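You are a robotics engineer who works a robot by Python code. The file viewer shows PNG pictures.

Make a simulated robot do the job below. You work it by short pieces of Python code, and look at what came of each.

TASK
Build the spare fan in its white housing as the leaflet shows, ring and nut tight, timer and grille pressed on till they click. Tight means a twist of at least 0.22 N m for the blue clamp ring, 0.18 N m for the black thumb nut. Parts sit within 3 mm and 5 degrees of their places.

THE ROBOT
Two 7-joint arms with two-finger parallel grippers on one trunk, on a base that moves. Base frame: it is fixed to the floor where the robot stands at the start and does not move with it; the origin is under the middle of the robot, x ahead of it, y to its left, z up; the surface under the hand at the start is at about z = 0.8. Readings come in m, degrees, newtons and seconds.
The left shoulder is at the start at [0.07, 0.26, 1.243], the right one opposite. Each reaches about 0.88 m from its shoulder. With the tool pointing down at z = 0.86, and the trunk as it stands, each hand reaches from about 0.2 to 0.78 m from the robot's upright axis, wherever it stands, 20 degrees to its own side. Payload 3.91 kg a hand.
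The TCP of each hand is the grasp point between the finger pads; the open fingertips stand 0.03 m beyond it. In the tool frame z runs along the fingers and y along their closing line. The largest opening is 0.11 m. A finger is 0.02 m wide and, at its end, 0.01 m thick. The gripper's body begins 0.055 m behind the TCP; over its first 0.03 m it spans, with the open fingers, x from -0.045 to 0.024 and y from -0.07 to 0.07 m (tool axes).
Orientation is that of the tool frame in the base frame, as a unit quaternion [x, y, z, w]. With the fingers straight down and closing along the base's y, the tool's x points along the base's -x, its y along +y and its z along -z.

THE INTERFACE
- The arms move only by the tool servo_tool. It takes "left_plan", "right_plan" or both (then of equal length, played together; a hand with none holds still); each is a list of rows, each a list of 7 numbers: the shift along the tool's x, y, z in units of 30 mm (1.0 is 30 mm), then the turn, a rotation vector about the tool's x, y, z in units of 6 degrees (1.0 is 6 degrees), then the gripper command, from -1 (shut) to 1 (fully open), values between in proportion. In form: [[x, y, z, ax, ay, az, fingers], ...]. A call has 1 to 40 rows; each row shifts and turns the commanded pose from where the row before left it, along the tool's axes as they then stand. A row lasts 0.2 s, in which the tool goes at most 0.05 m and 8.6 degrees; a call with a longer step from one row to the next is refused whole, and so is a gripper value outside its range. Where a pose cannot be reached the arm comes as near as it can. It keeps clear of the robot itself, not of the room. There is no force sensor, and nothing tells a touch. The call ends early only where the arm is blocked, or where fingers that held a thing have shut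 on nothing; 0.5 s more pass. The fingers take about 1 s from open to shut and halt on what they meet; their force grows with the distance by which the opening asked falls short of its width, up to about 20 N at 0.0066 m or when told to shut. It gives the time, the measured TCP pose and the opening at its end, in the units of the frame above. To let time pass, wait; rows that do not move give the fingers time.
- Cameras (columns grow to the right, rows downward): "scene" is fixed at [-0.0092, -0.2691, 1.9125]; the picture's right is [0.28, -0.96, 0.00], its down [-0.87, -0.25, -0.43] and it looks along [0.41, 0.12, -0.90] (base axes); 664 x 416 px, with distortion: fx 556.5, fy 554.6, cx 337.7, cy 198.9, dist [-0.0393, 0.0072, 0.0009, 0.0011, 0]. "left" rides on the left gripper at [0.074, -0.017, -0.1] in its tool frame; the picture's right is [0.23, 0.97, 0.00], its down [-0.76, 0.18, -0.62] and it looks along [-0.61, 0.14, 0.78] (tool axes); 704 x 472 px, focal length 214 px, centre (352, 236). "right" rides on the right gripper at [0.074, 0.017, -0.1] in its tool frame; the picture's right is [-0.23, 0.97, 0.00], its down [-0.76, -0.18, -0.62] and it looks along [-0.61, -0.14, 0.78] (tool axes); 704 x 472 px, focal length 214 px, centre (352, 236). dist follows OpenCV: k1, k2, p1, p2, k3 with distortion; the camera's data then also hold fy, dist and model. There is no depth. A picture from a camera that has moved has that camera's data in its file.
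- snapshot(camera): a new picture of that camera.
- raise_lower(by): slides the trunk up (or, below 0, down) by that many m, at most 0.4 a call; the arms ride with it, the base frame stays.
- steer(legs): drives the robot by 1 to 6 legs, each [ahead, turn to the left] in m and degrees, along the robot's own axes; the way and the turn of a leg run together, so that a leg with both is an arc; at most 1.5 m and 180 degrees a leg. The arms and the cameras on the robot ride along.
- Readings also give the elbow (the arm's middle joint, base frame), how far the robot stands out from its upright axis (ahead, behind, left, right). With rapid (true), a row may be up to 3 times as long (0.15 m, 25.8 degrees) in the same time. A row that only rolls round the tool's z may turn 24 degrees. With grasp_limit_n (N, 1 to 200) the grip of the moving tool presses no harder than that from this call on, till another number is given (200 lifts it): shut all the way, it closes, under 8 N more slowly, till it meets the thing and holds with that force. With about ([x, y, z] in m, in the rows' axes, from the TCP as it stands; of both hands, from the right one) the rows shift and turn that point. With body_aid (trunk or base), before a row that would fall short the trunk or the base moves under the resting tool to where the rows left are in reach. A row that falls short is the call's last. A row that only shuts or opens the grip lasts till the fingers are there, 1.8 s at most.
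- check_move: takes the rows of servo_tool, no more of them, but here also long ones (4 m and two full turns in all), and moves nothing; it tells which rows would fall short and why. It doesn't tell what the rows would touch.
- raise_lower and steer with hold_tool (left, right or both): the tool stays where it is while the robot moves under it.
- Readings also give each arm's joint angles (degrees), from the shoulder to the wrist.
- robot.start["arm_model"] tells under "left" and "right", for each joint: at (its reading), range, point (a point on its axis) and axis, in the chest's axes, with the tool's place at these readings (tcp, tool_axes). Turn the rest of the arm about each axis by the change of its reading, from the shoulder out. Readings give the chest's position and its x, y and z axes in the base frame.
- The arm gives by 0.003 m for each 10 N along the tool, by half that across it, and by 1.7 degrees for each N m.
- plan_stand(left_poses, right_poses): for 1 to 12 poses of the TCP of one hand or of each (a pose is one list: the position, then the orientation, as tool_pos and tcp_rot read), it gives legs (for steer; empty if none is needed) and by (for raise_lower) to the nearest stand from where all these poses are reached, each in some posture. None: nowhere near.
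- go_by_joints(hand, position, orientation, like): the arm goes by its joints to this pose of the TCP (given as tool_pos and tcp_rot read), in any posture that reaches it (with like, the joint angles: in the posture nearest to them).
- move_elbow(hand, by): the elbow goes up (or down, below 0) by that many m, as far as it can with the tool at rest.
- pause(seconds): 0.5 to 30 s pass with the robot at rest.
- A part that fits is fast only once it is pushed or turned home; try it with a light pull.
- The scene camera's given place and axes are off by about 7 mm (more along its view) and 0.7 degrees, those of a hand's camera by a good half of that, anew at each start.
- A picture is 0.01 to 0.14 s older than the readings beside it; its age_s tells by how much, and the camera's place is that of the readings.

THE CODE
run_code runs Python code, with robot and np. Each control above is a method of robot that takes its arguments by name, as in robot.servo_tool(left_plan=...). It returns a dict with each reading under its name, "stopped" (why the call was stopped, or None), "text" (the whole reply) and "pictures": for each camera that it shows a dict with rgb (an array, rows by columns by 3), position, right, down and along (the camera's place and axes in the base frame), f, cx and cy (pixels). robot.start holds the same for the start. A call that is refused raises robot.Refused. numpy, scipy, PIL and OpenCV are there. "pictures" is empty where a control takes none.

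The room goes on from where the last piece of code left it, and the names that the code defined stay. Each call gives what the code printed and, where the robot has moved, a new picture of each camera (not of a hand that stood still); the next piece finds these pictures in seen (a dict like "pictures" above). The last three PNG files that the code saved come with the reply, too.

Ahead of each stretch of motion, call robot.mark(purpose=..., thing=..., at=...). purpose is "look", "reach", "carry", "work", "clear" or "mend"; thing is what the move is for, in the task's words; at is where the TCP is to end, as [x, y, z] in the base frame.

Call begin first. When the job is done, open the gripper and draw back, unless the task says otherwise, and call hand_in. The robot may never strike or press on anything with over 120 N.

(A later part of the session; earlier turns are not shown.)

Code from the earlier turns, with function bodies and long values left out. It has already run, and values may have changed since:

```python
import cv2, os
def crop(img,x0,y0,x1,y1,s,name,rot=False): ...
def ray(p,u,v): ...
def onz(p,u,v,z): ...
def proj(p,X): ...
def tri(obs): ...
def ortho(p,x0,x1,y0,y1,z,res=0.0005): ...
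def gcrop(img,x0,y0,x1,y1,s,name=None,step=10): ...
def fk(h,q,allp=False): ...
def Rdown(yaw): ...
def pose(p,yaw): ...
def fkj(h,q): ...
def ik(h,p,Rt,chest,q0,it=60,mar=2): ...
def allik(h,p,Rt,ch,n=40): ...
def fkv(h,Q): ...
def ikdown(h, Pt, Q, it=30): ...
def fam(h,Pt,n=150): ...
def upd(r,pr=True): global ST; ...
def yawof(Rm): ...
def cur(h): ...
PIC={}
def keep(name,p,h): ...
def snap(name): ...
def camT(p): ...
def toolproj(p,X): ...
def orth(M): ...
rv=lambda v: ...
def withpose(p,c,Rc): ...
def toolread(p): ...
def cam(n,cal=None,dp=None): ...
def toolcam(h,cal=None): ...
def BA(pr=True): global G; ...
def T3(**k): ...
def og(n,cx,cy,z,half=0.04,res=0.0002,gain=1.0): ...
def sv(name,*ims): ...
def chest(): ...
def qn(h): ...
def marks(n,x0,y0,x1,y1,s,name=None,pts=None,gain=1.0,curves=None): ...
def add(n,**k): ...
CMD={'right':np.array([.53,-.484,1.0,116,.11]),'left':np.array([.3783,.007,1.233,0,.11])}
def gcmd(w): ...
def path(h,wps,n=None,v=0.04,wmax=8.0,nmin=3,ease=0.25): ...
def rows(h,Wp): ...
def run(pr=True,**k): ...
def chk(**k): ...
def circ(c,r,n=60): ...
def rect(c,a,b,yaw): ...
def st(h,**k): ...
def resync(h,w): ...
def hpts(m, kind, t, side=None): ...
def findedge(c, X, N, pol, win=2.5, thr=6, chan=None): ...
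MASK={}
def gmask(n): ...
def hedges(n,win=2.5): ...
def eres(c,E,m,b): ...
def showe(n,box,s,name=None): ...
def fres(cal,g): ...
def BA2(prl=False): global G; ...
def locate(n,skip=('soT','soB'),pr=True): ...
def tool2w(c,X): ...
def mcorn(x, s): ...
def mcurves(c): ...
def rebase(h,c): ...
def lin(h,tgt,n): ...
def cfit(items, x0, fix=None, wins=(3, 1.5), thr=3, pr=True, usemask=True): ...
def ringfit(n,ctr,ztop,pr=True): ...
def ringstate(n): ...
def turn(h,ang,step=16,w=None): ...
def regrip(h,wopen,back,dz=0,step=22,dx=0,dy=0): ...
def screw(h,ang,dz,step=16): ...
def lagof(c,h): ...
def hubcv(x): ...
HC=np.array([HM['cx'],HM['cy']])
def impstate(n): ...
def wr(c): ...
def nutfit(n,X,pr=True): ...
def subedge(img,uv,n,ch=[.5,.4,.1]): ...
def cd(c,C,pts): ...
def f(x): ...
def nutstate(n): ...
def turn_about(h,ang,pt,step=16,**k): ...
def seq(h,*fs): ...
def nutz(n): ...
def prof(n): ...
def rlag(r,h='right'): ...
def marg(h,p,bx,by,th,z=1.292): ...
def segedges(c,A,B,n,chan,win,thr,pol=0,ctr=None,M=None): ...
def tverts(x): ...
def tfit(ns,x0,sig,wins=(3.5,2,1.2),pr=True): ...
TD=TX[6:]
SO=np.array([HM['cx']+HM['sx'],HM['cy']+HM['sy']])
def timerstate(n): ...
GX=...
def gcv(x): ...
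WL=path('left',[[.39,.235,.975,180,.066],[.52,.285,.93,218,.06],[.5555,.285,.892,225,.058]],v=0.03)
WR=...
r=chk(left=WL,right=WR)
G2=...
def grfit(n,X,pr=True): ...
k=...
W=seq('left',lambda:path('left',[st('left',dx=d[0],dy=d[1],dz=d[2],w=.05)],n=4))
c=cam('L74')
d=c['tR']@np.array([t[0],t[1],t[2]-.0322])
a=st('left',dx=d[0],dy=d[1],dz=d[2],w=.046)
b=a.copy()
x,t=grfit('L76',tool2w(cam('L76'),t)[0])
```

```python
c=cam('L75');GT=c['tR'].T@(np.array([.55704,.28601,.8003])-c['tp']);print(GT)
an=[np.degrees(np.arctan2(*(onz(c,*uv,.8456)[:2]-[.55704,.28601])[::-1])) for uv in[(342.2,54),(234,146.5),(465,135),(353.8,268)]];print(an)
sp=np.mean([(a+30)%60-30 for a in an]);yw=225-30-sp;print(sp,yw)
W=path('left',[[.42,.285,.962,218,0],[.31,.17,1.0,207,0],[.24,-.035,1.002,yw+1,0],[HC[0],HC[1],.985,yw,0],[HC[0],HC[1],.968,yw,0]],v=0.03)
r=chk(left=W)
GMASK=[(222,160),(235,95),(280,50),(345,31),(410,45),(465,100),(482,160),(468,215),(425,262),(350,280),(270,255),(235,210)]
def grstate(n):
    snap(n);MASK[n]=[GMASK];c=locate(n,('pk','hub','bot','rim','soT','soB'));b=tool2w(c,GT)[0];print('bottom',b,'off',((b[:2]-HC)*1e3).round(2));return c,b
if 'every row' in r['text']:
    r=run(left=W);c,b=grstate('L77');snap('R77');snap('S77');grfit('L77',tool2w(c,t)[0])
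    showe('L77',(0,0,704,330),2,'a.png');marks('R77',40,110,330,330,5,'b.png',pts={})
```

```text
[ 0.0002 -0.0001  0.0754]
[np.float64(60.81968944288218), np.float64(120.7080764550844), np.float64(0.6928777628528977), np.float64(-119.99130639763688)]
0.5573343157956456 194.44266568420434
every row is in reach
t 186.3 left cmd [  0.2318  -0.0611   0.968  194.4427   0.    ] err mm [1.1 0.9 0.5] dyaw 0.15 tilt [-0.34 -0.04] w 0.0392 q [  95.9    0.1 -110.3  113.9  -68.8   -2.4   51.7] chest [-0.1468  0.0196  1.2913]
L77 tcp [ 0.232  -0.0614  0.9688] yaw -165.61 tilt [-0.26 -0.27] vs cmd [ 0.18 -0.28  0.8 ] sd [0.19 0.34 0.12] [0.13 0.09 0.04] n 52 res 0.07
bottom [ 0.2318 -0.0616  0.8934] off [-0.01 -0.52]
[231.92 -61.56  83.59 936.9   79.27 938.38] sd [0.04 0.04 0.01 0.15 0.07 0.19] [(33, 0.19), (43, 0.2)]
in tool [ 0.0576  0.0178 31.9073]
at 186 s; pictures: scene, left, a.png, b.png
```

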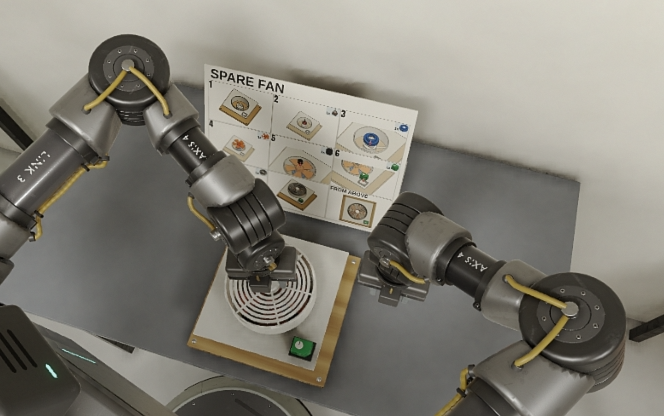

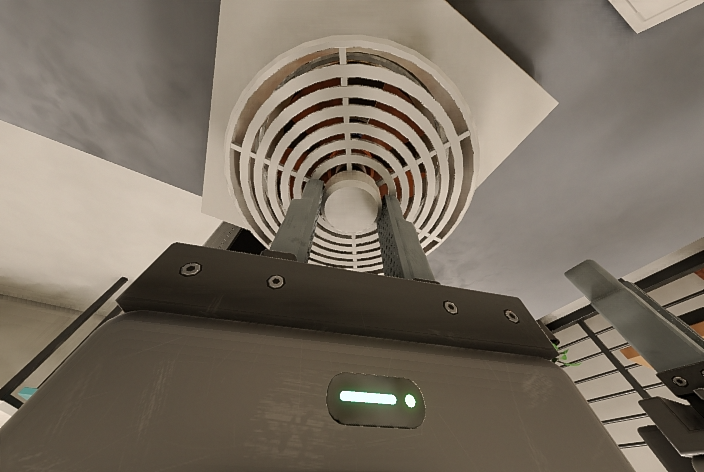

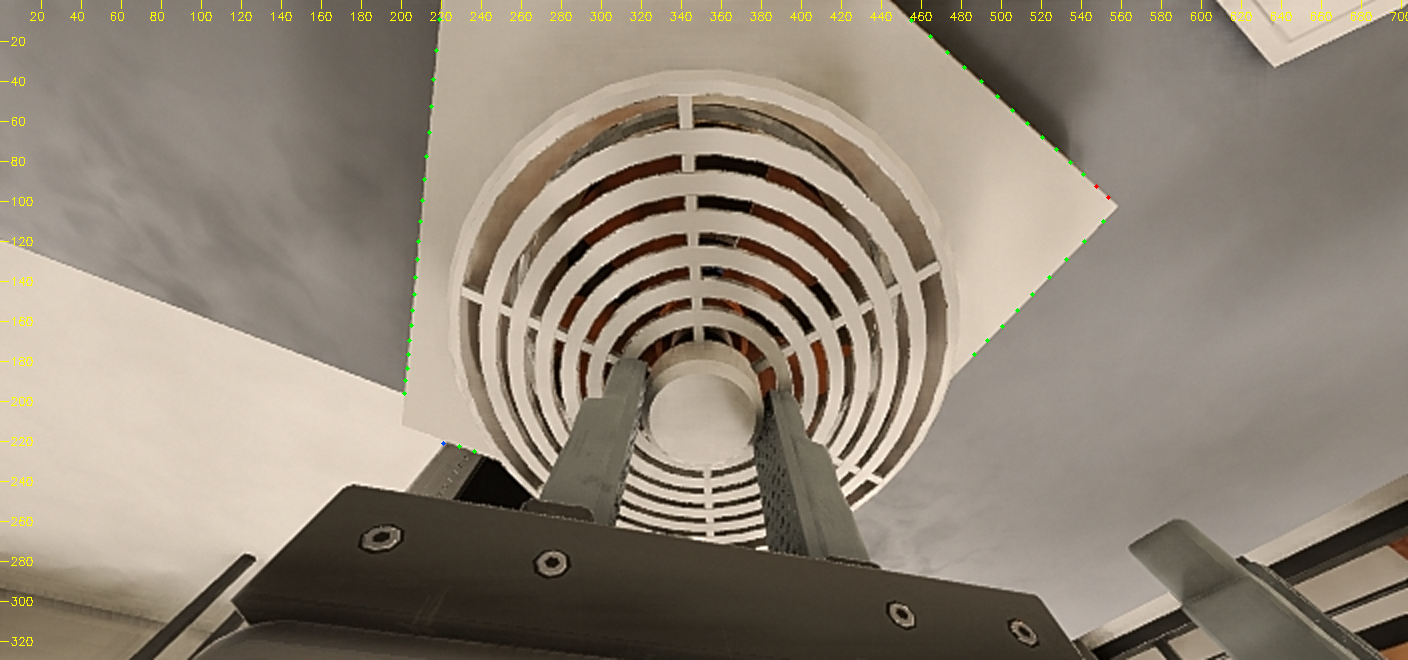

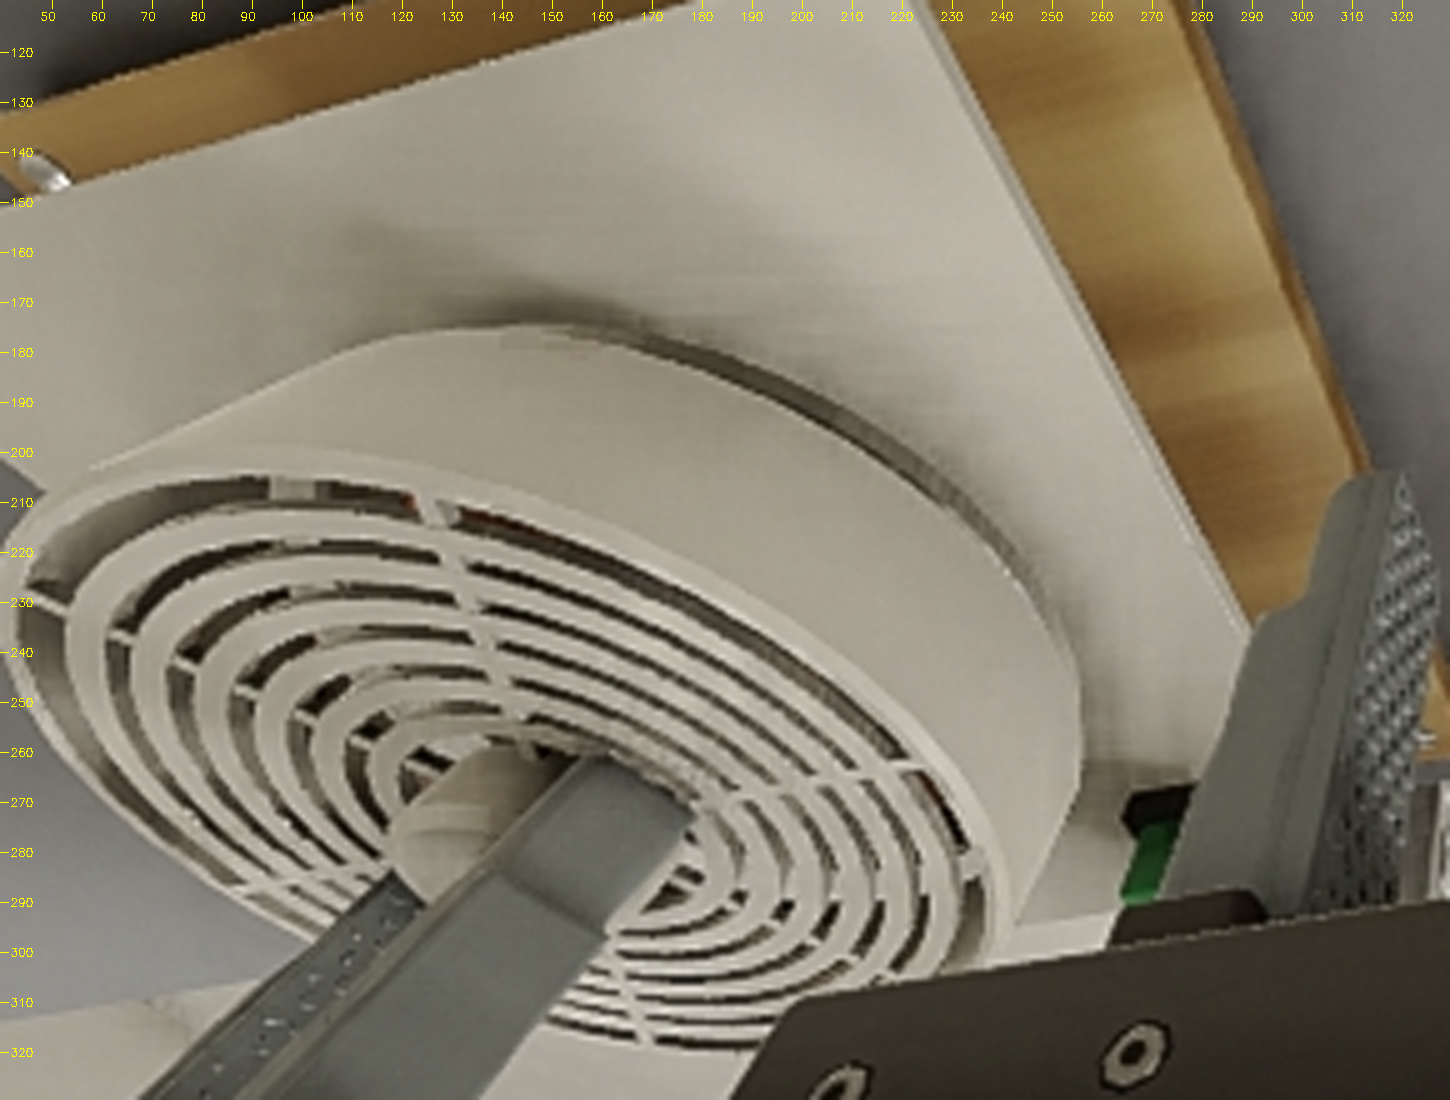

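```python
run(left=lin('left',st('left',dy=.0005,dz=-.006),3));c,b=grstate('L78')
if np.linalg.norm(b[:2]-HC)<.001:
    a=st('left',dx=(HC[0]-b[0])*.8,dy=(HC[1]-b[1])*.8,dz=-.0006);W=np.array([a+[0,0,-.002*i,0,0] for i in range(5)])
    run(left=W);c,b=grstate('L79');grfit('L79',tool2w(c,t)[0]);snap('R79')
    marks('R79',40,150,290,330,6,'b.png',pts={})
```

```text
t 187.2 left cmd [  0.2318  -0.0606   0.962  194.4427   0.    ] err mm [-0.  -0.1  0.3] dyaw 0.15 tilt [-0.34 -0.04] w 0.0392 q [  95.1    0.1 -110.8  113.5  -68.6   -3.2   51.3] chest [-0.1469  0.0195  1.2913]
L78 tcp [ 0.2322 -0.0603  0.9626] yaw -165.59 tilt [-0.25 -0.19] vs cmd [0.42 0.34 0.56] sd [0.19 0.3  0.1 ] [0.12 0.09 0.04] n 53 res 0.08
bottom [ 0.2321 -0.0604  0.8872] off [0.26 0.7 ]
t 188.5 left cmd [  0.2316  -0.0612   0.9534 194.4427   0.    ] err mm [-0.4 -0.2  1.4] dyaw 0.03 tilt [-0.24  0.08] w 0.0392 q [  94.3   -0.3 -111.3  112.7  -68.5   -3.9   50.8] chest [-0.1472  0.0197  1.2914]
L79 tcp [ 0.232  -0.0617  0.9552] yaw -165.59 tilt [-0.13  0.  ] vs cmd [ 0.35 -0.48  1.79] sd [0.17 0.28 0.09] [0.12 0.09 0.04] n 53 res 0.07
bottom [ 0.2319 -0.0616  0.8798] off [ 0.12 -0.43]
[231.96 -61.57  83.59 923.26  79.25 924.69] sd [0.04 0.04 0.01 0.14 0.07 0.18] [(35, 0.16), (45, 0.19)]
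in tool [ 0.0952 -0.0842 31.9232]
at 189 s; pictures: scene, left, b.png
```

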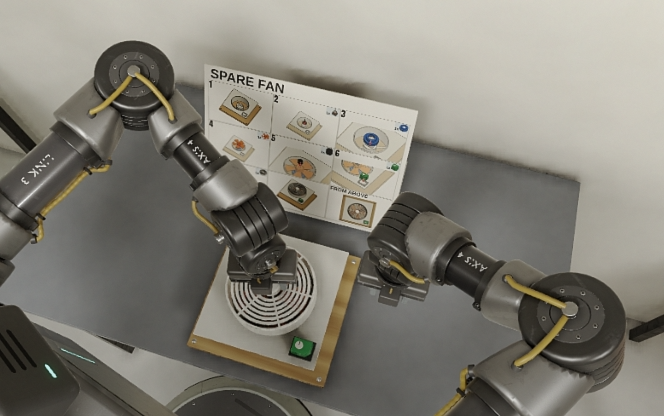

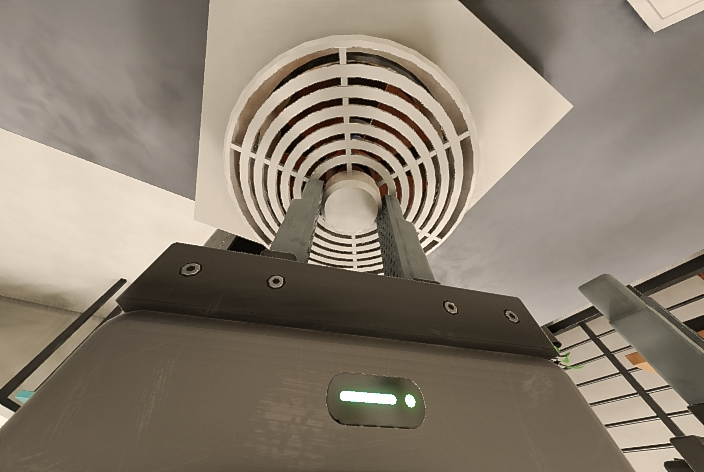

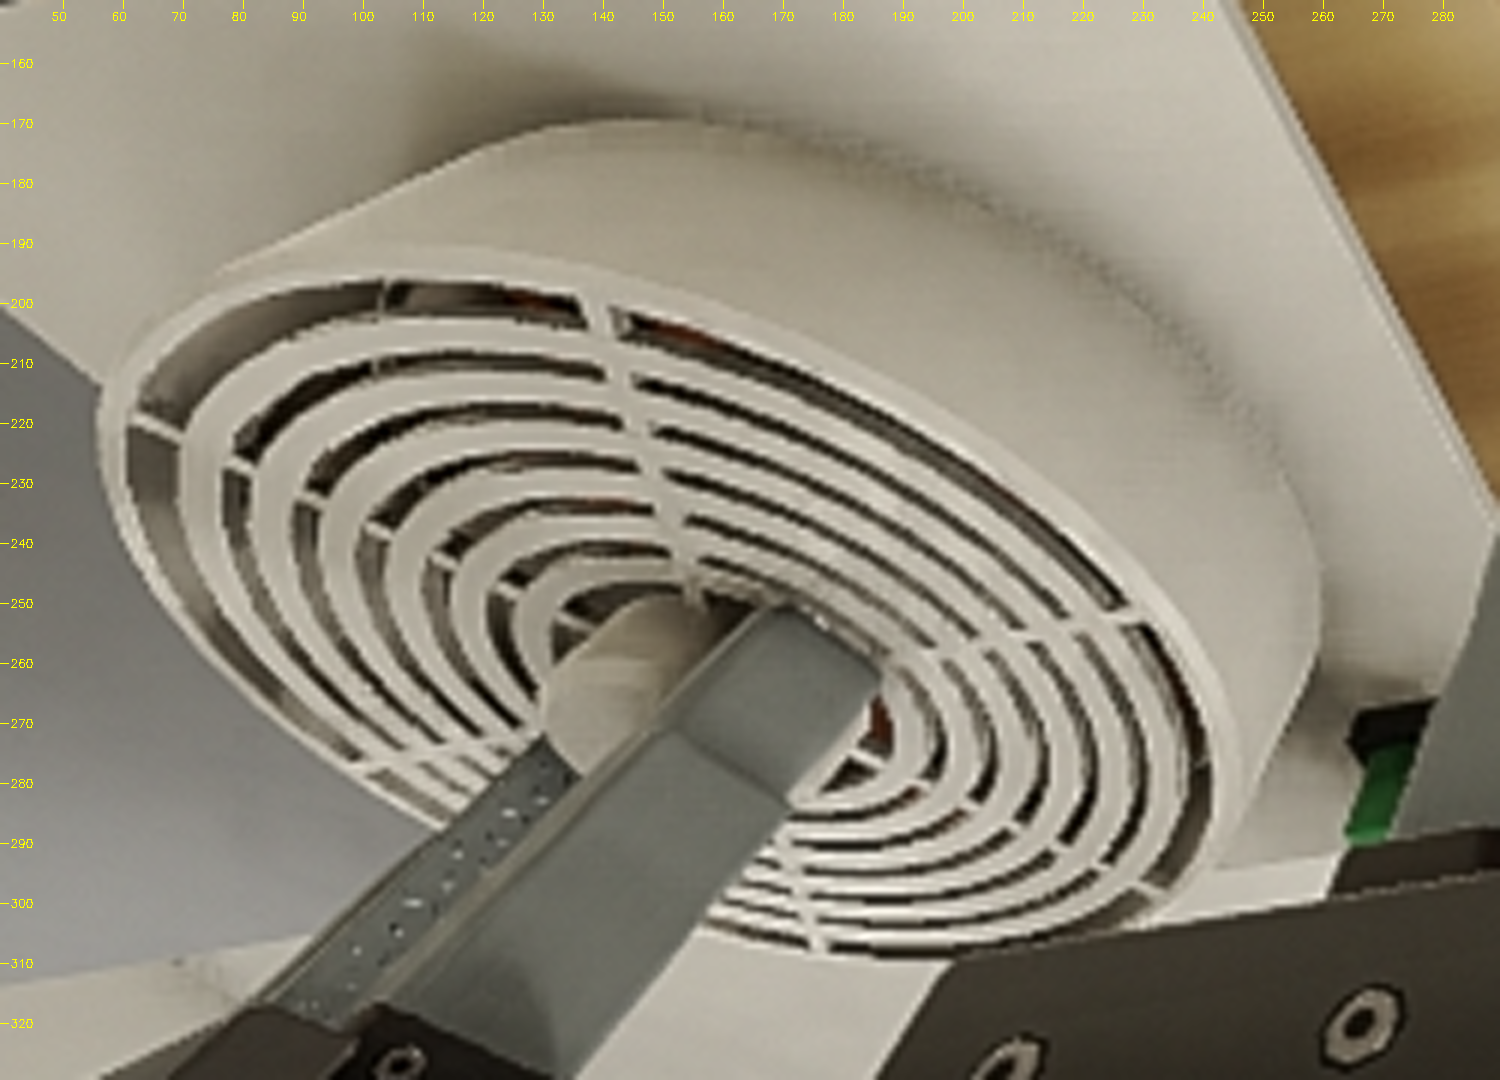

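```python
robot.mark(purpose='work',thing='grille',at=[.2318,-.0611,.9527])
run(left=lin('left',st('left',dz=-.008,dy=.0002),5));c,b=grstate('L80');grfit('L80',tool2w(c,t)[0]);snap('R80')
marks('R80',40,150,290,330,6,'b.png',pts={});
```

```text
t 189.7 left cmd [  0.2316  -0.061    0.9454 194.4427   0.    ] err mm [-0.6 -0.2  8.9] dyaw 0.03 tilt [0. 0.] w 0.0392 q [  94.1   -0.3 -111.4  112.3  -68.6   -4.    50.5] chest [-0.1482  0.02    1.2918]
L80 tcp [ 0.2319 -0.061   0.954 ] yaw -165.59 tilt [-0.08 -0.04] vs cmd [ 0.31 -0.01  8.62] sd [0.17 0.28 0.09] [0.11 0.09 0.04] n 54 res 0.07
bottom [ 0.232  -0.0609  0.8786] off [0.16 0.2 ]
[231.99 -60.93  83.59 922.13  79.22 923.64] sd [0.04 0.04 0.01 0.14 0.07 0.18] [(36, 0.19), (44, 0.15)]
in tool [ 0.1242 -0.0648 31.8961]
at 190 s; pictures: scene, b.png
```

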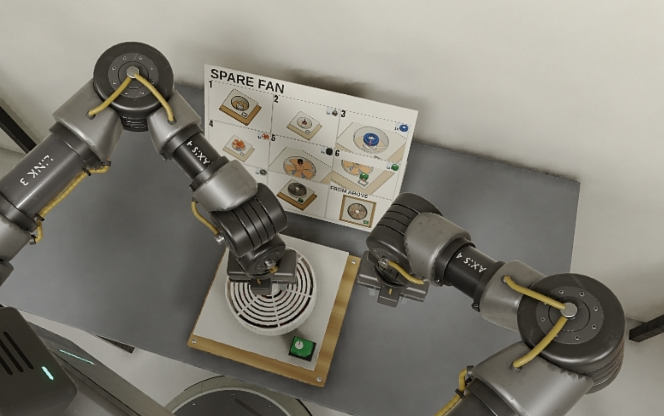

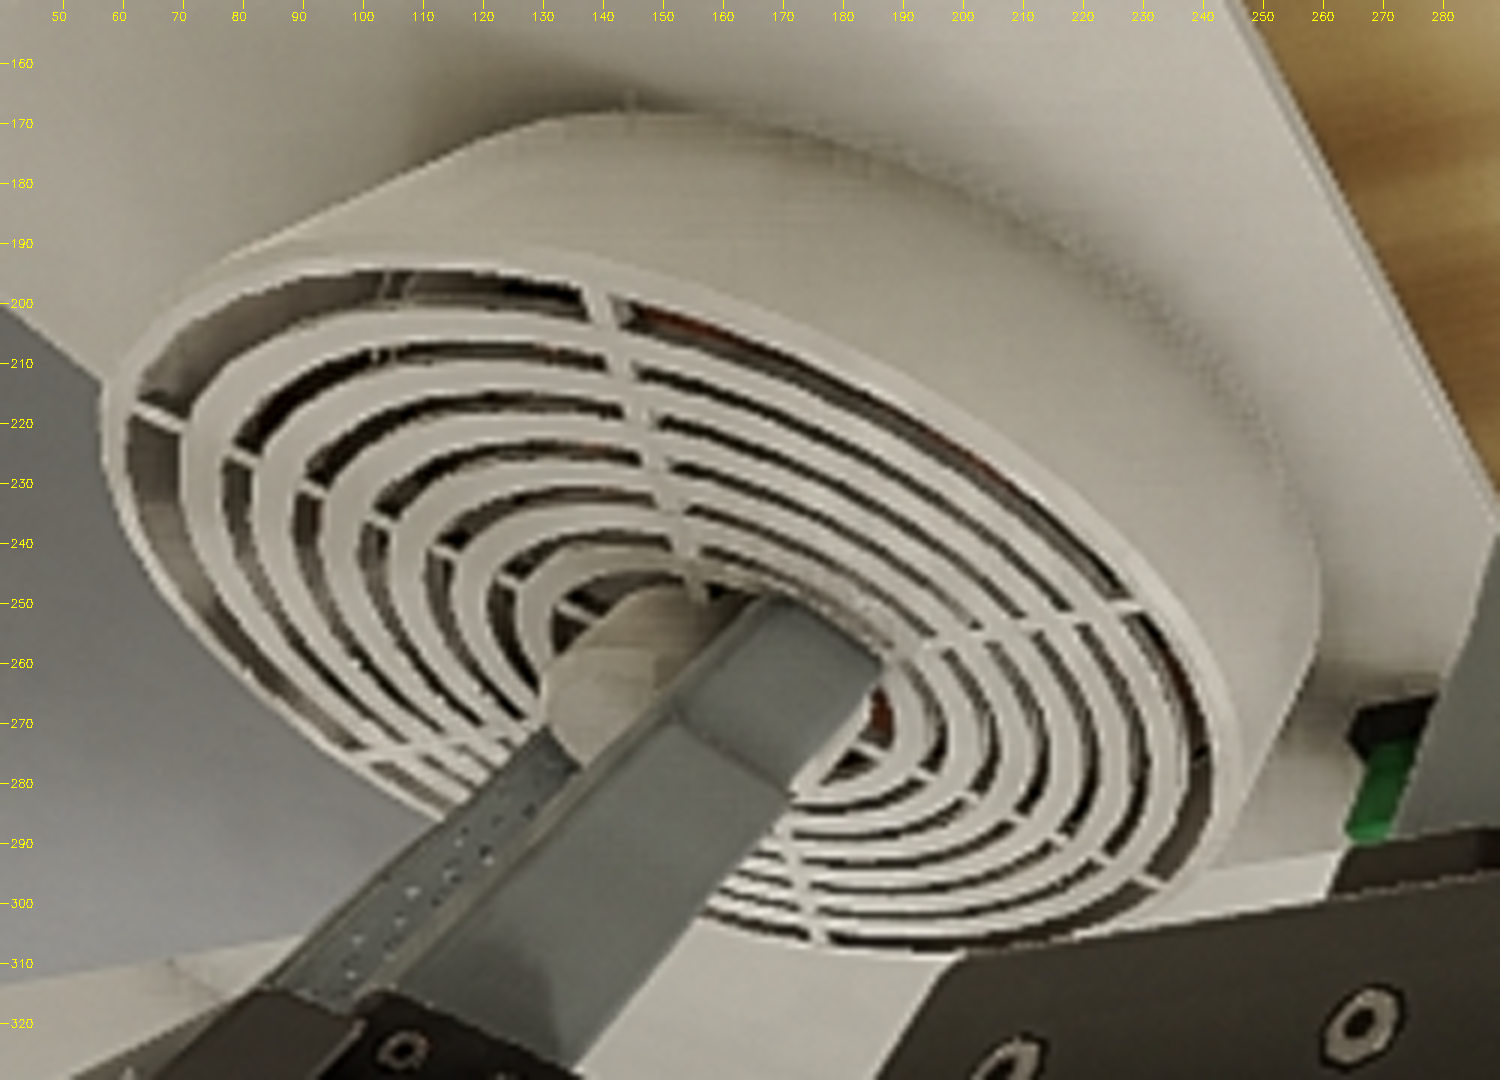

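```python
run(left=lin('left',st('left',z=.9562),4));c,b=grstate('L81');grfit('L81',tool2w(c,t)[0]);snap('R81')
```

```text
t 190.7 left cmd [  0.2316  -0.061    0.9562 194.4427   0.    ] err mm [-0.6 -0.1 -1.9] dyaw 0.03 tilt [0. 0.] w 0.0392 q [  94.2   -0.2 -111.3  112.9  -68.7   -4.1   51. ] chest [-0.1459  0.0173  1.2918]
L81 tcp [ 0.2319 -0.0611  0.954 ] yaw -165.60 tilt [-0.07 -0.02] vs cmd [ 0.32 -0.06 -2.17] sd [0.16 0.28 0.09] [0.11 0.08 0.04] n 54 res 0.07
bottom [ 0.232  -0.061   0.8786] off [0.18 0.18]
[232.   -60.98  83.59 922.17  79.24 923.58] sd [0.04 0.04 0.01 0.14 0.07 0.18] [(34, 0.12), (45, 0.2)]
in tool [ 0.1151 -0.0535 31.8621]
at 191 s; pictures: scene
```

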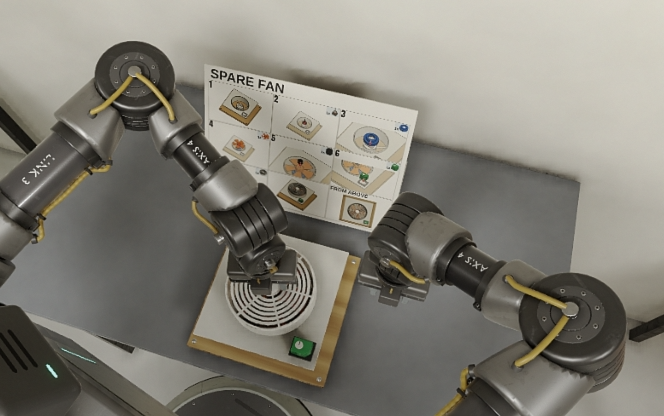

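```python
robot.mark(purpose='clear',thing='grille',at=[.28,.17,1.06])
WL=seq('left',lambda:np.array([st('left',z=.9545,w=.056)]*3),lambda:path('left',[[.233,-.055,1.0,yw,.07],[.28,.17,1.06,yw,.11]],v=0.034))
WR=path('right',[[.27,-.36,1.04,180.3,.11]],n=len(WL))
r=chk(left=WL,right=WR)
if 'every row' in r['text']:
    run(left=WL,right=WR);snap('S82');snap('L82');snap('R82')
    marks('S82',180,205,375,400,5,'a.png',pts={})
    for n in('L82','R82'):
        MASK[n]=[cv2.convexHull(proj(cam(n),np.vstack([circ([*HC,z],.086) for z in(.877,.94)])).astype(np.int32))[:,0]];locate(n,('pk','hub','bot','rim','soT','soB'));MASK[n]=[]
    g=cfit([(n,0,1,'all',None) for n in('S82','L82','R82')],[*HC,.079,.9236],wins=(2,1.2))
    tfit(['S82','R82'],[*SO,.878,0,0,np.pi,*TD],[.003,.003,.003,.01,.01,.05]+[1e-5]*4)
    d=np.abs(PIC['S82']['rgb'].astype(float)-PIC['S5']['rgb'])[150:200,230:380].mean();print('leaflet change',d)
```

```text
every row is in reach
t 194.2 left cmd [  0.28     0.17     1.06   194.4427   0.11  ] err mm [-0.5  0.9 -0.5] dyaw -0.08 tilt [-0.1  -0.13] w 0.1092 q [ 113.    39.6 -114.8  140.3  -70.3    3.9   37. ] chest [-0.146   0.0185  1.2943]
t 194.2 right cmd [  0.27  -0.36   1.04 180.3    0.11] err mm [-1.  -0.4 -0.2] dyaw 0.04 tilt [ 0.12 -0.23] w 0.1098 q [ 108.9   34.1 -118.3  110.1  -68.5    8.5  -31.5] chest [-0.146   0.0185  1.2943]
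L82 tcp [0.2789 0.1698 1.0591] yaw -165.62 tilt [ 0.19 -0.24] vs cmd [-1.15 -0.17 -0.85] sd [0.49 0.27 0.96] [0.12 0.13 0.05] n 70 res 0.06
R82 tcp [ 0.2686 -0.3605  1.0404] yaw -179.70 tilt [ 0.16 -0.29] vs cmd [-1.42 -0.46  0.37] sd [0.45 0.33 1.  ] [0.1  0.13 0.04] n 60 res 0.05
[231.78 -61.05  79.09 923.32] sd [0.06 0.08 0.05 0.08] [(72, 0.07), (35, 0.09), (71, 0.17)]
timer [ 145.01 -147.93  875.67] [  0.04  -0.42 178.91] [12.72 16.55 30.87  8.65] sd [0.44 0.33 2.72] [0.45 0.45 1.08] 56 0.17
leaflet change 4.925022222222222
at 194 s; pictures: scene, right, left, a.png
```

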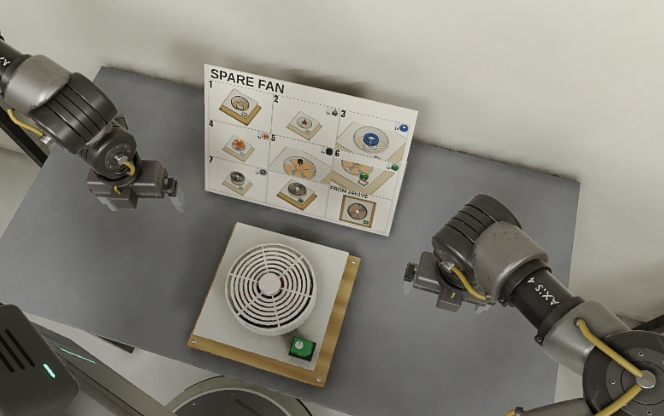

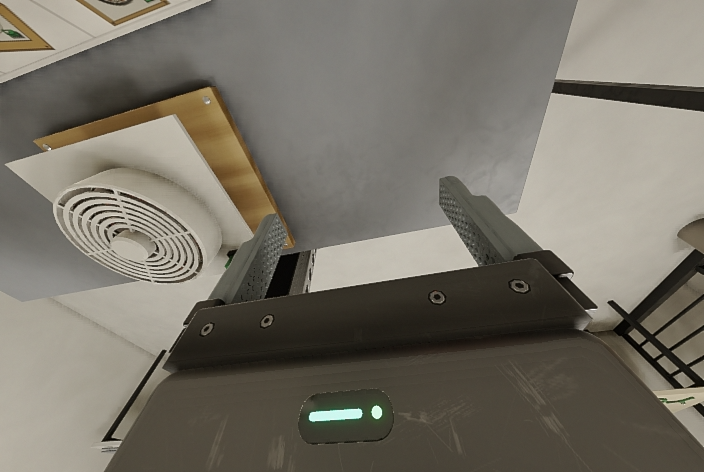

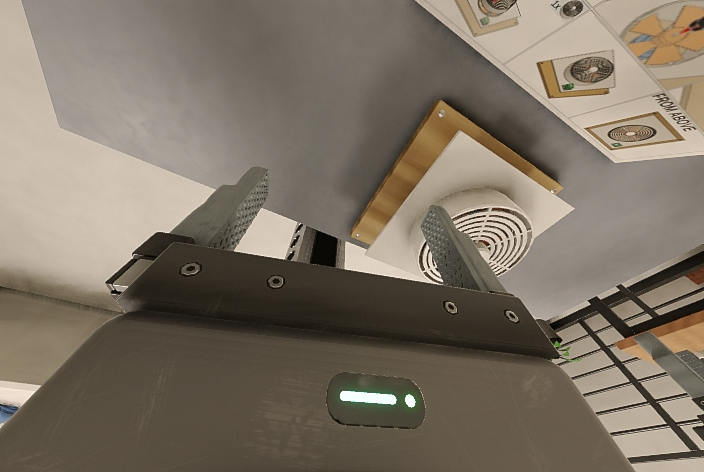

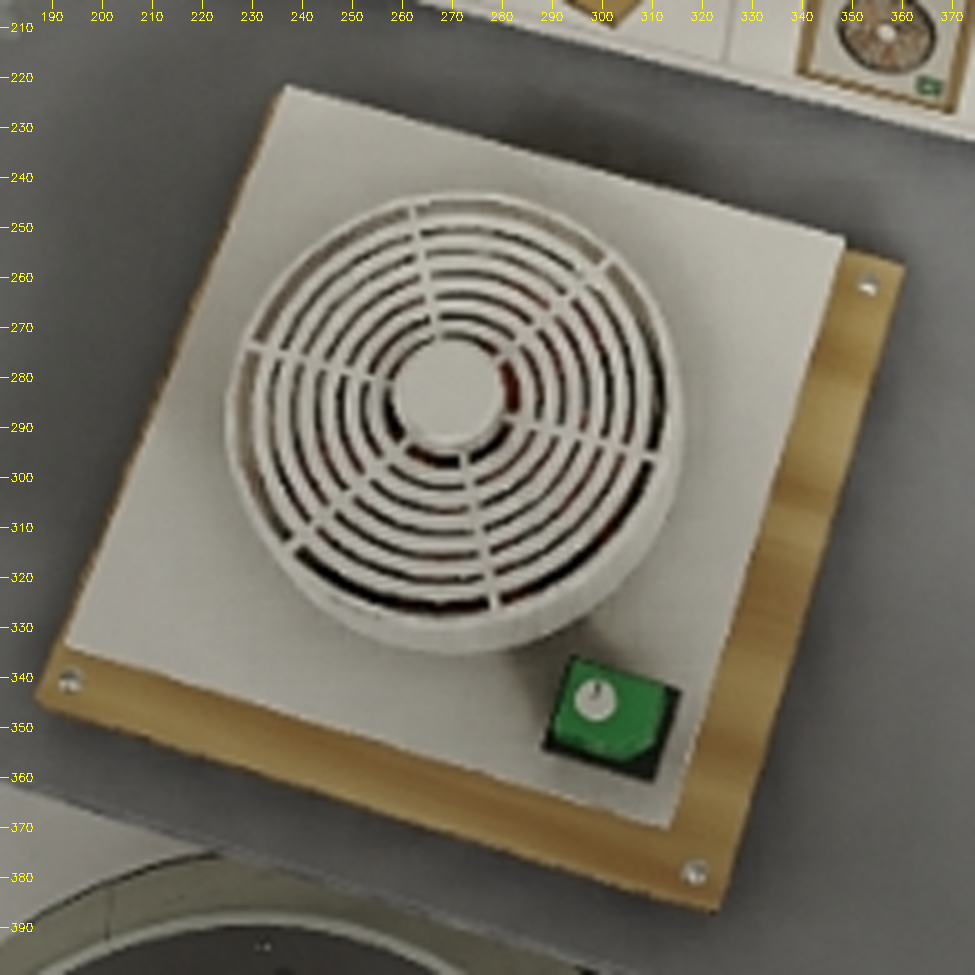

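Request:
hand_in()

```text
Handed in.
```

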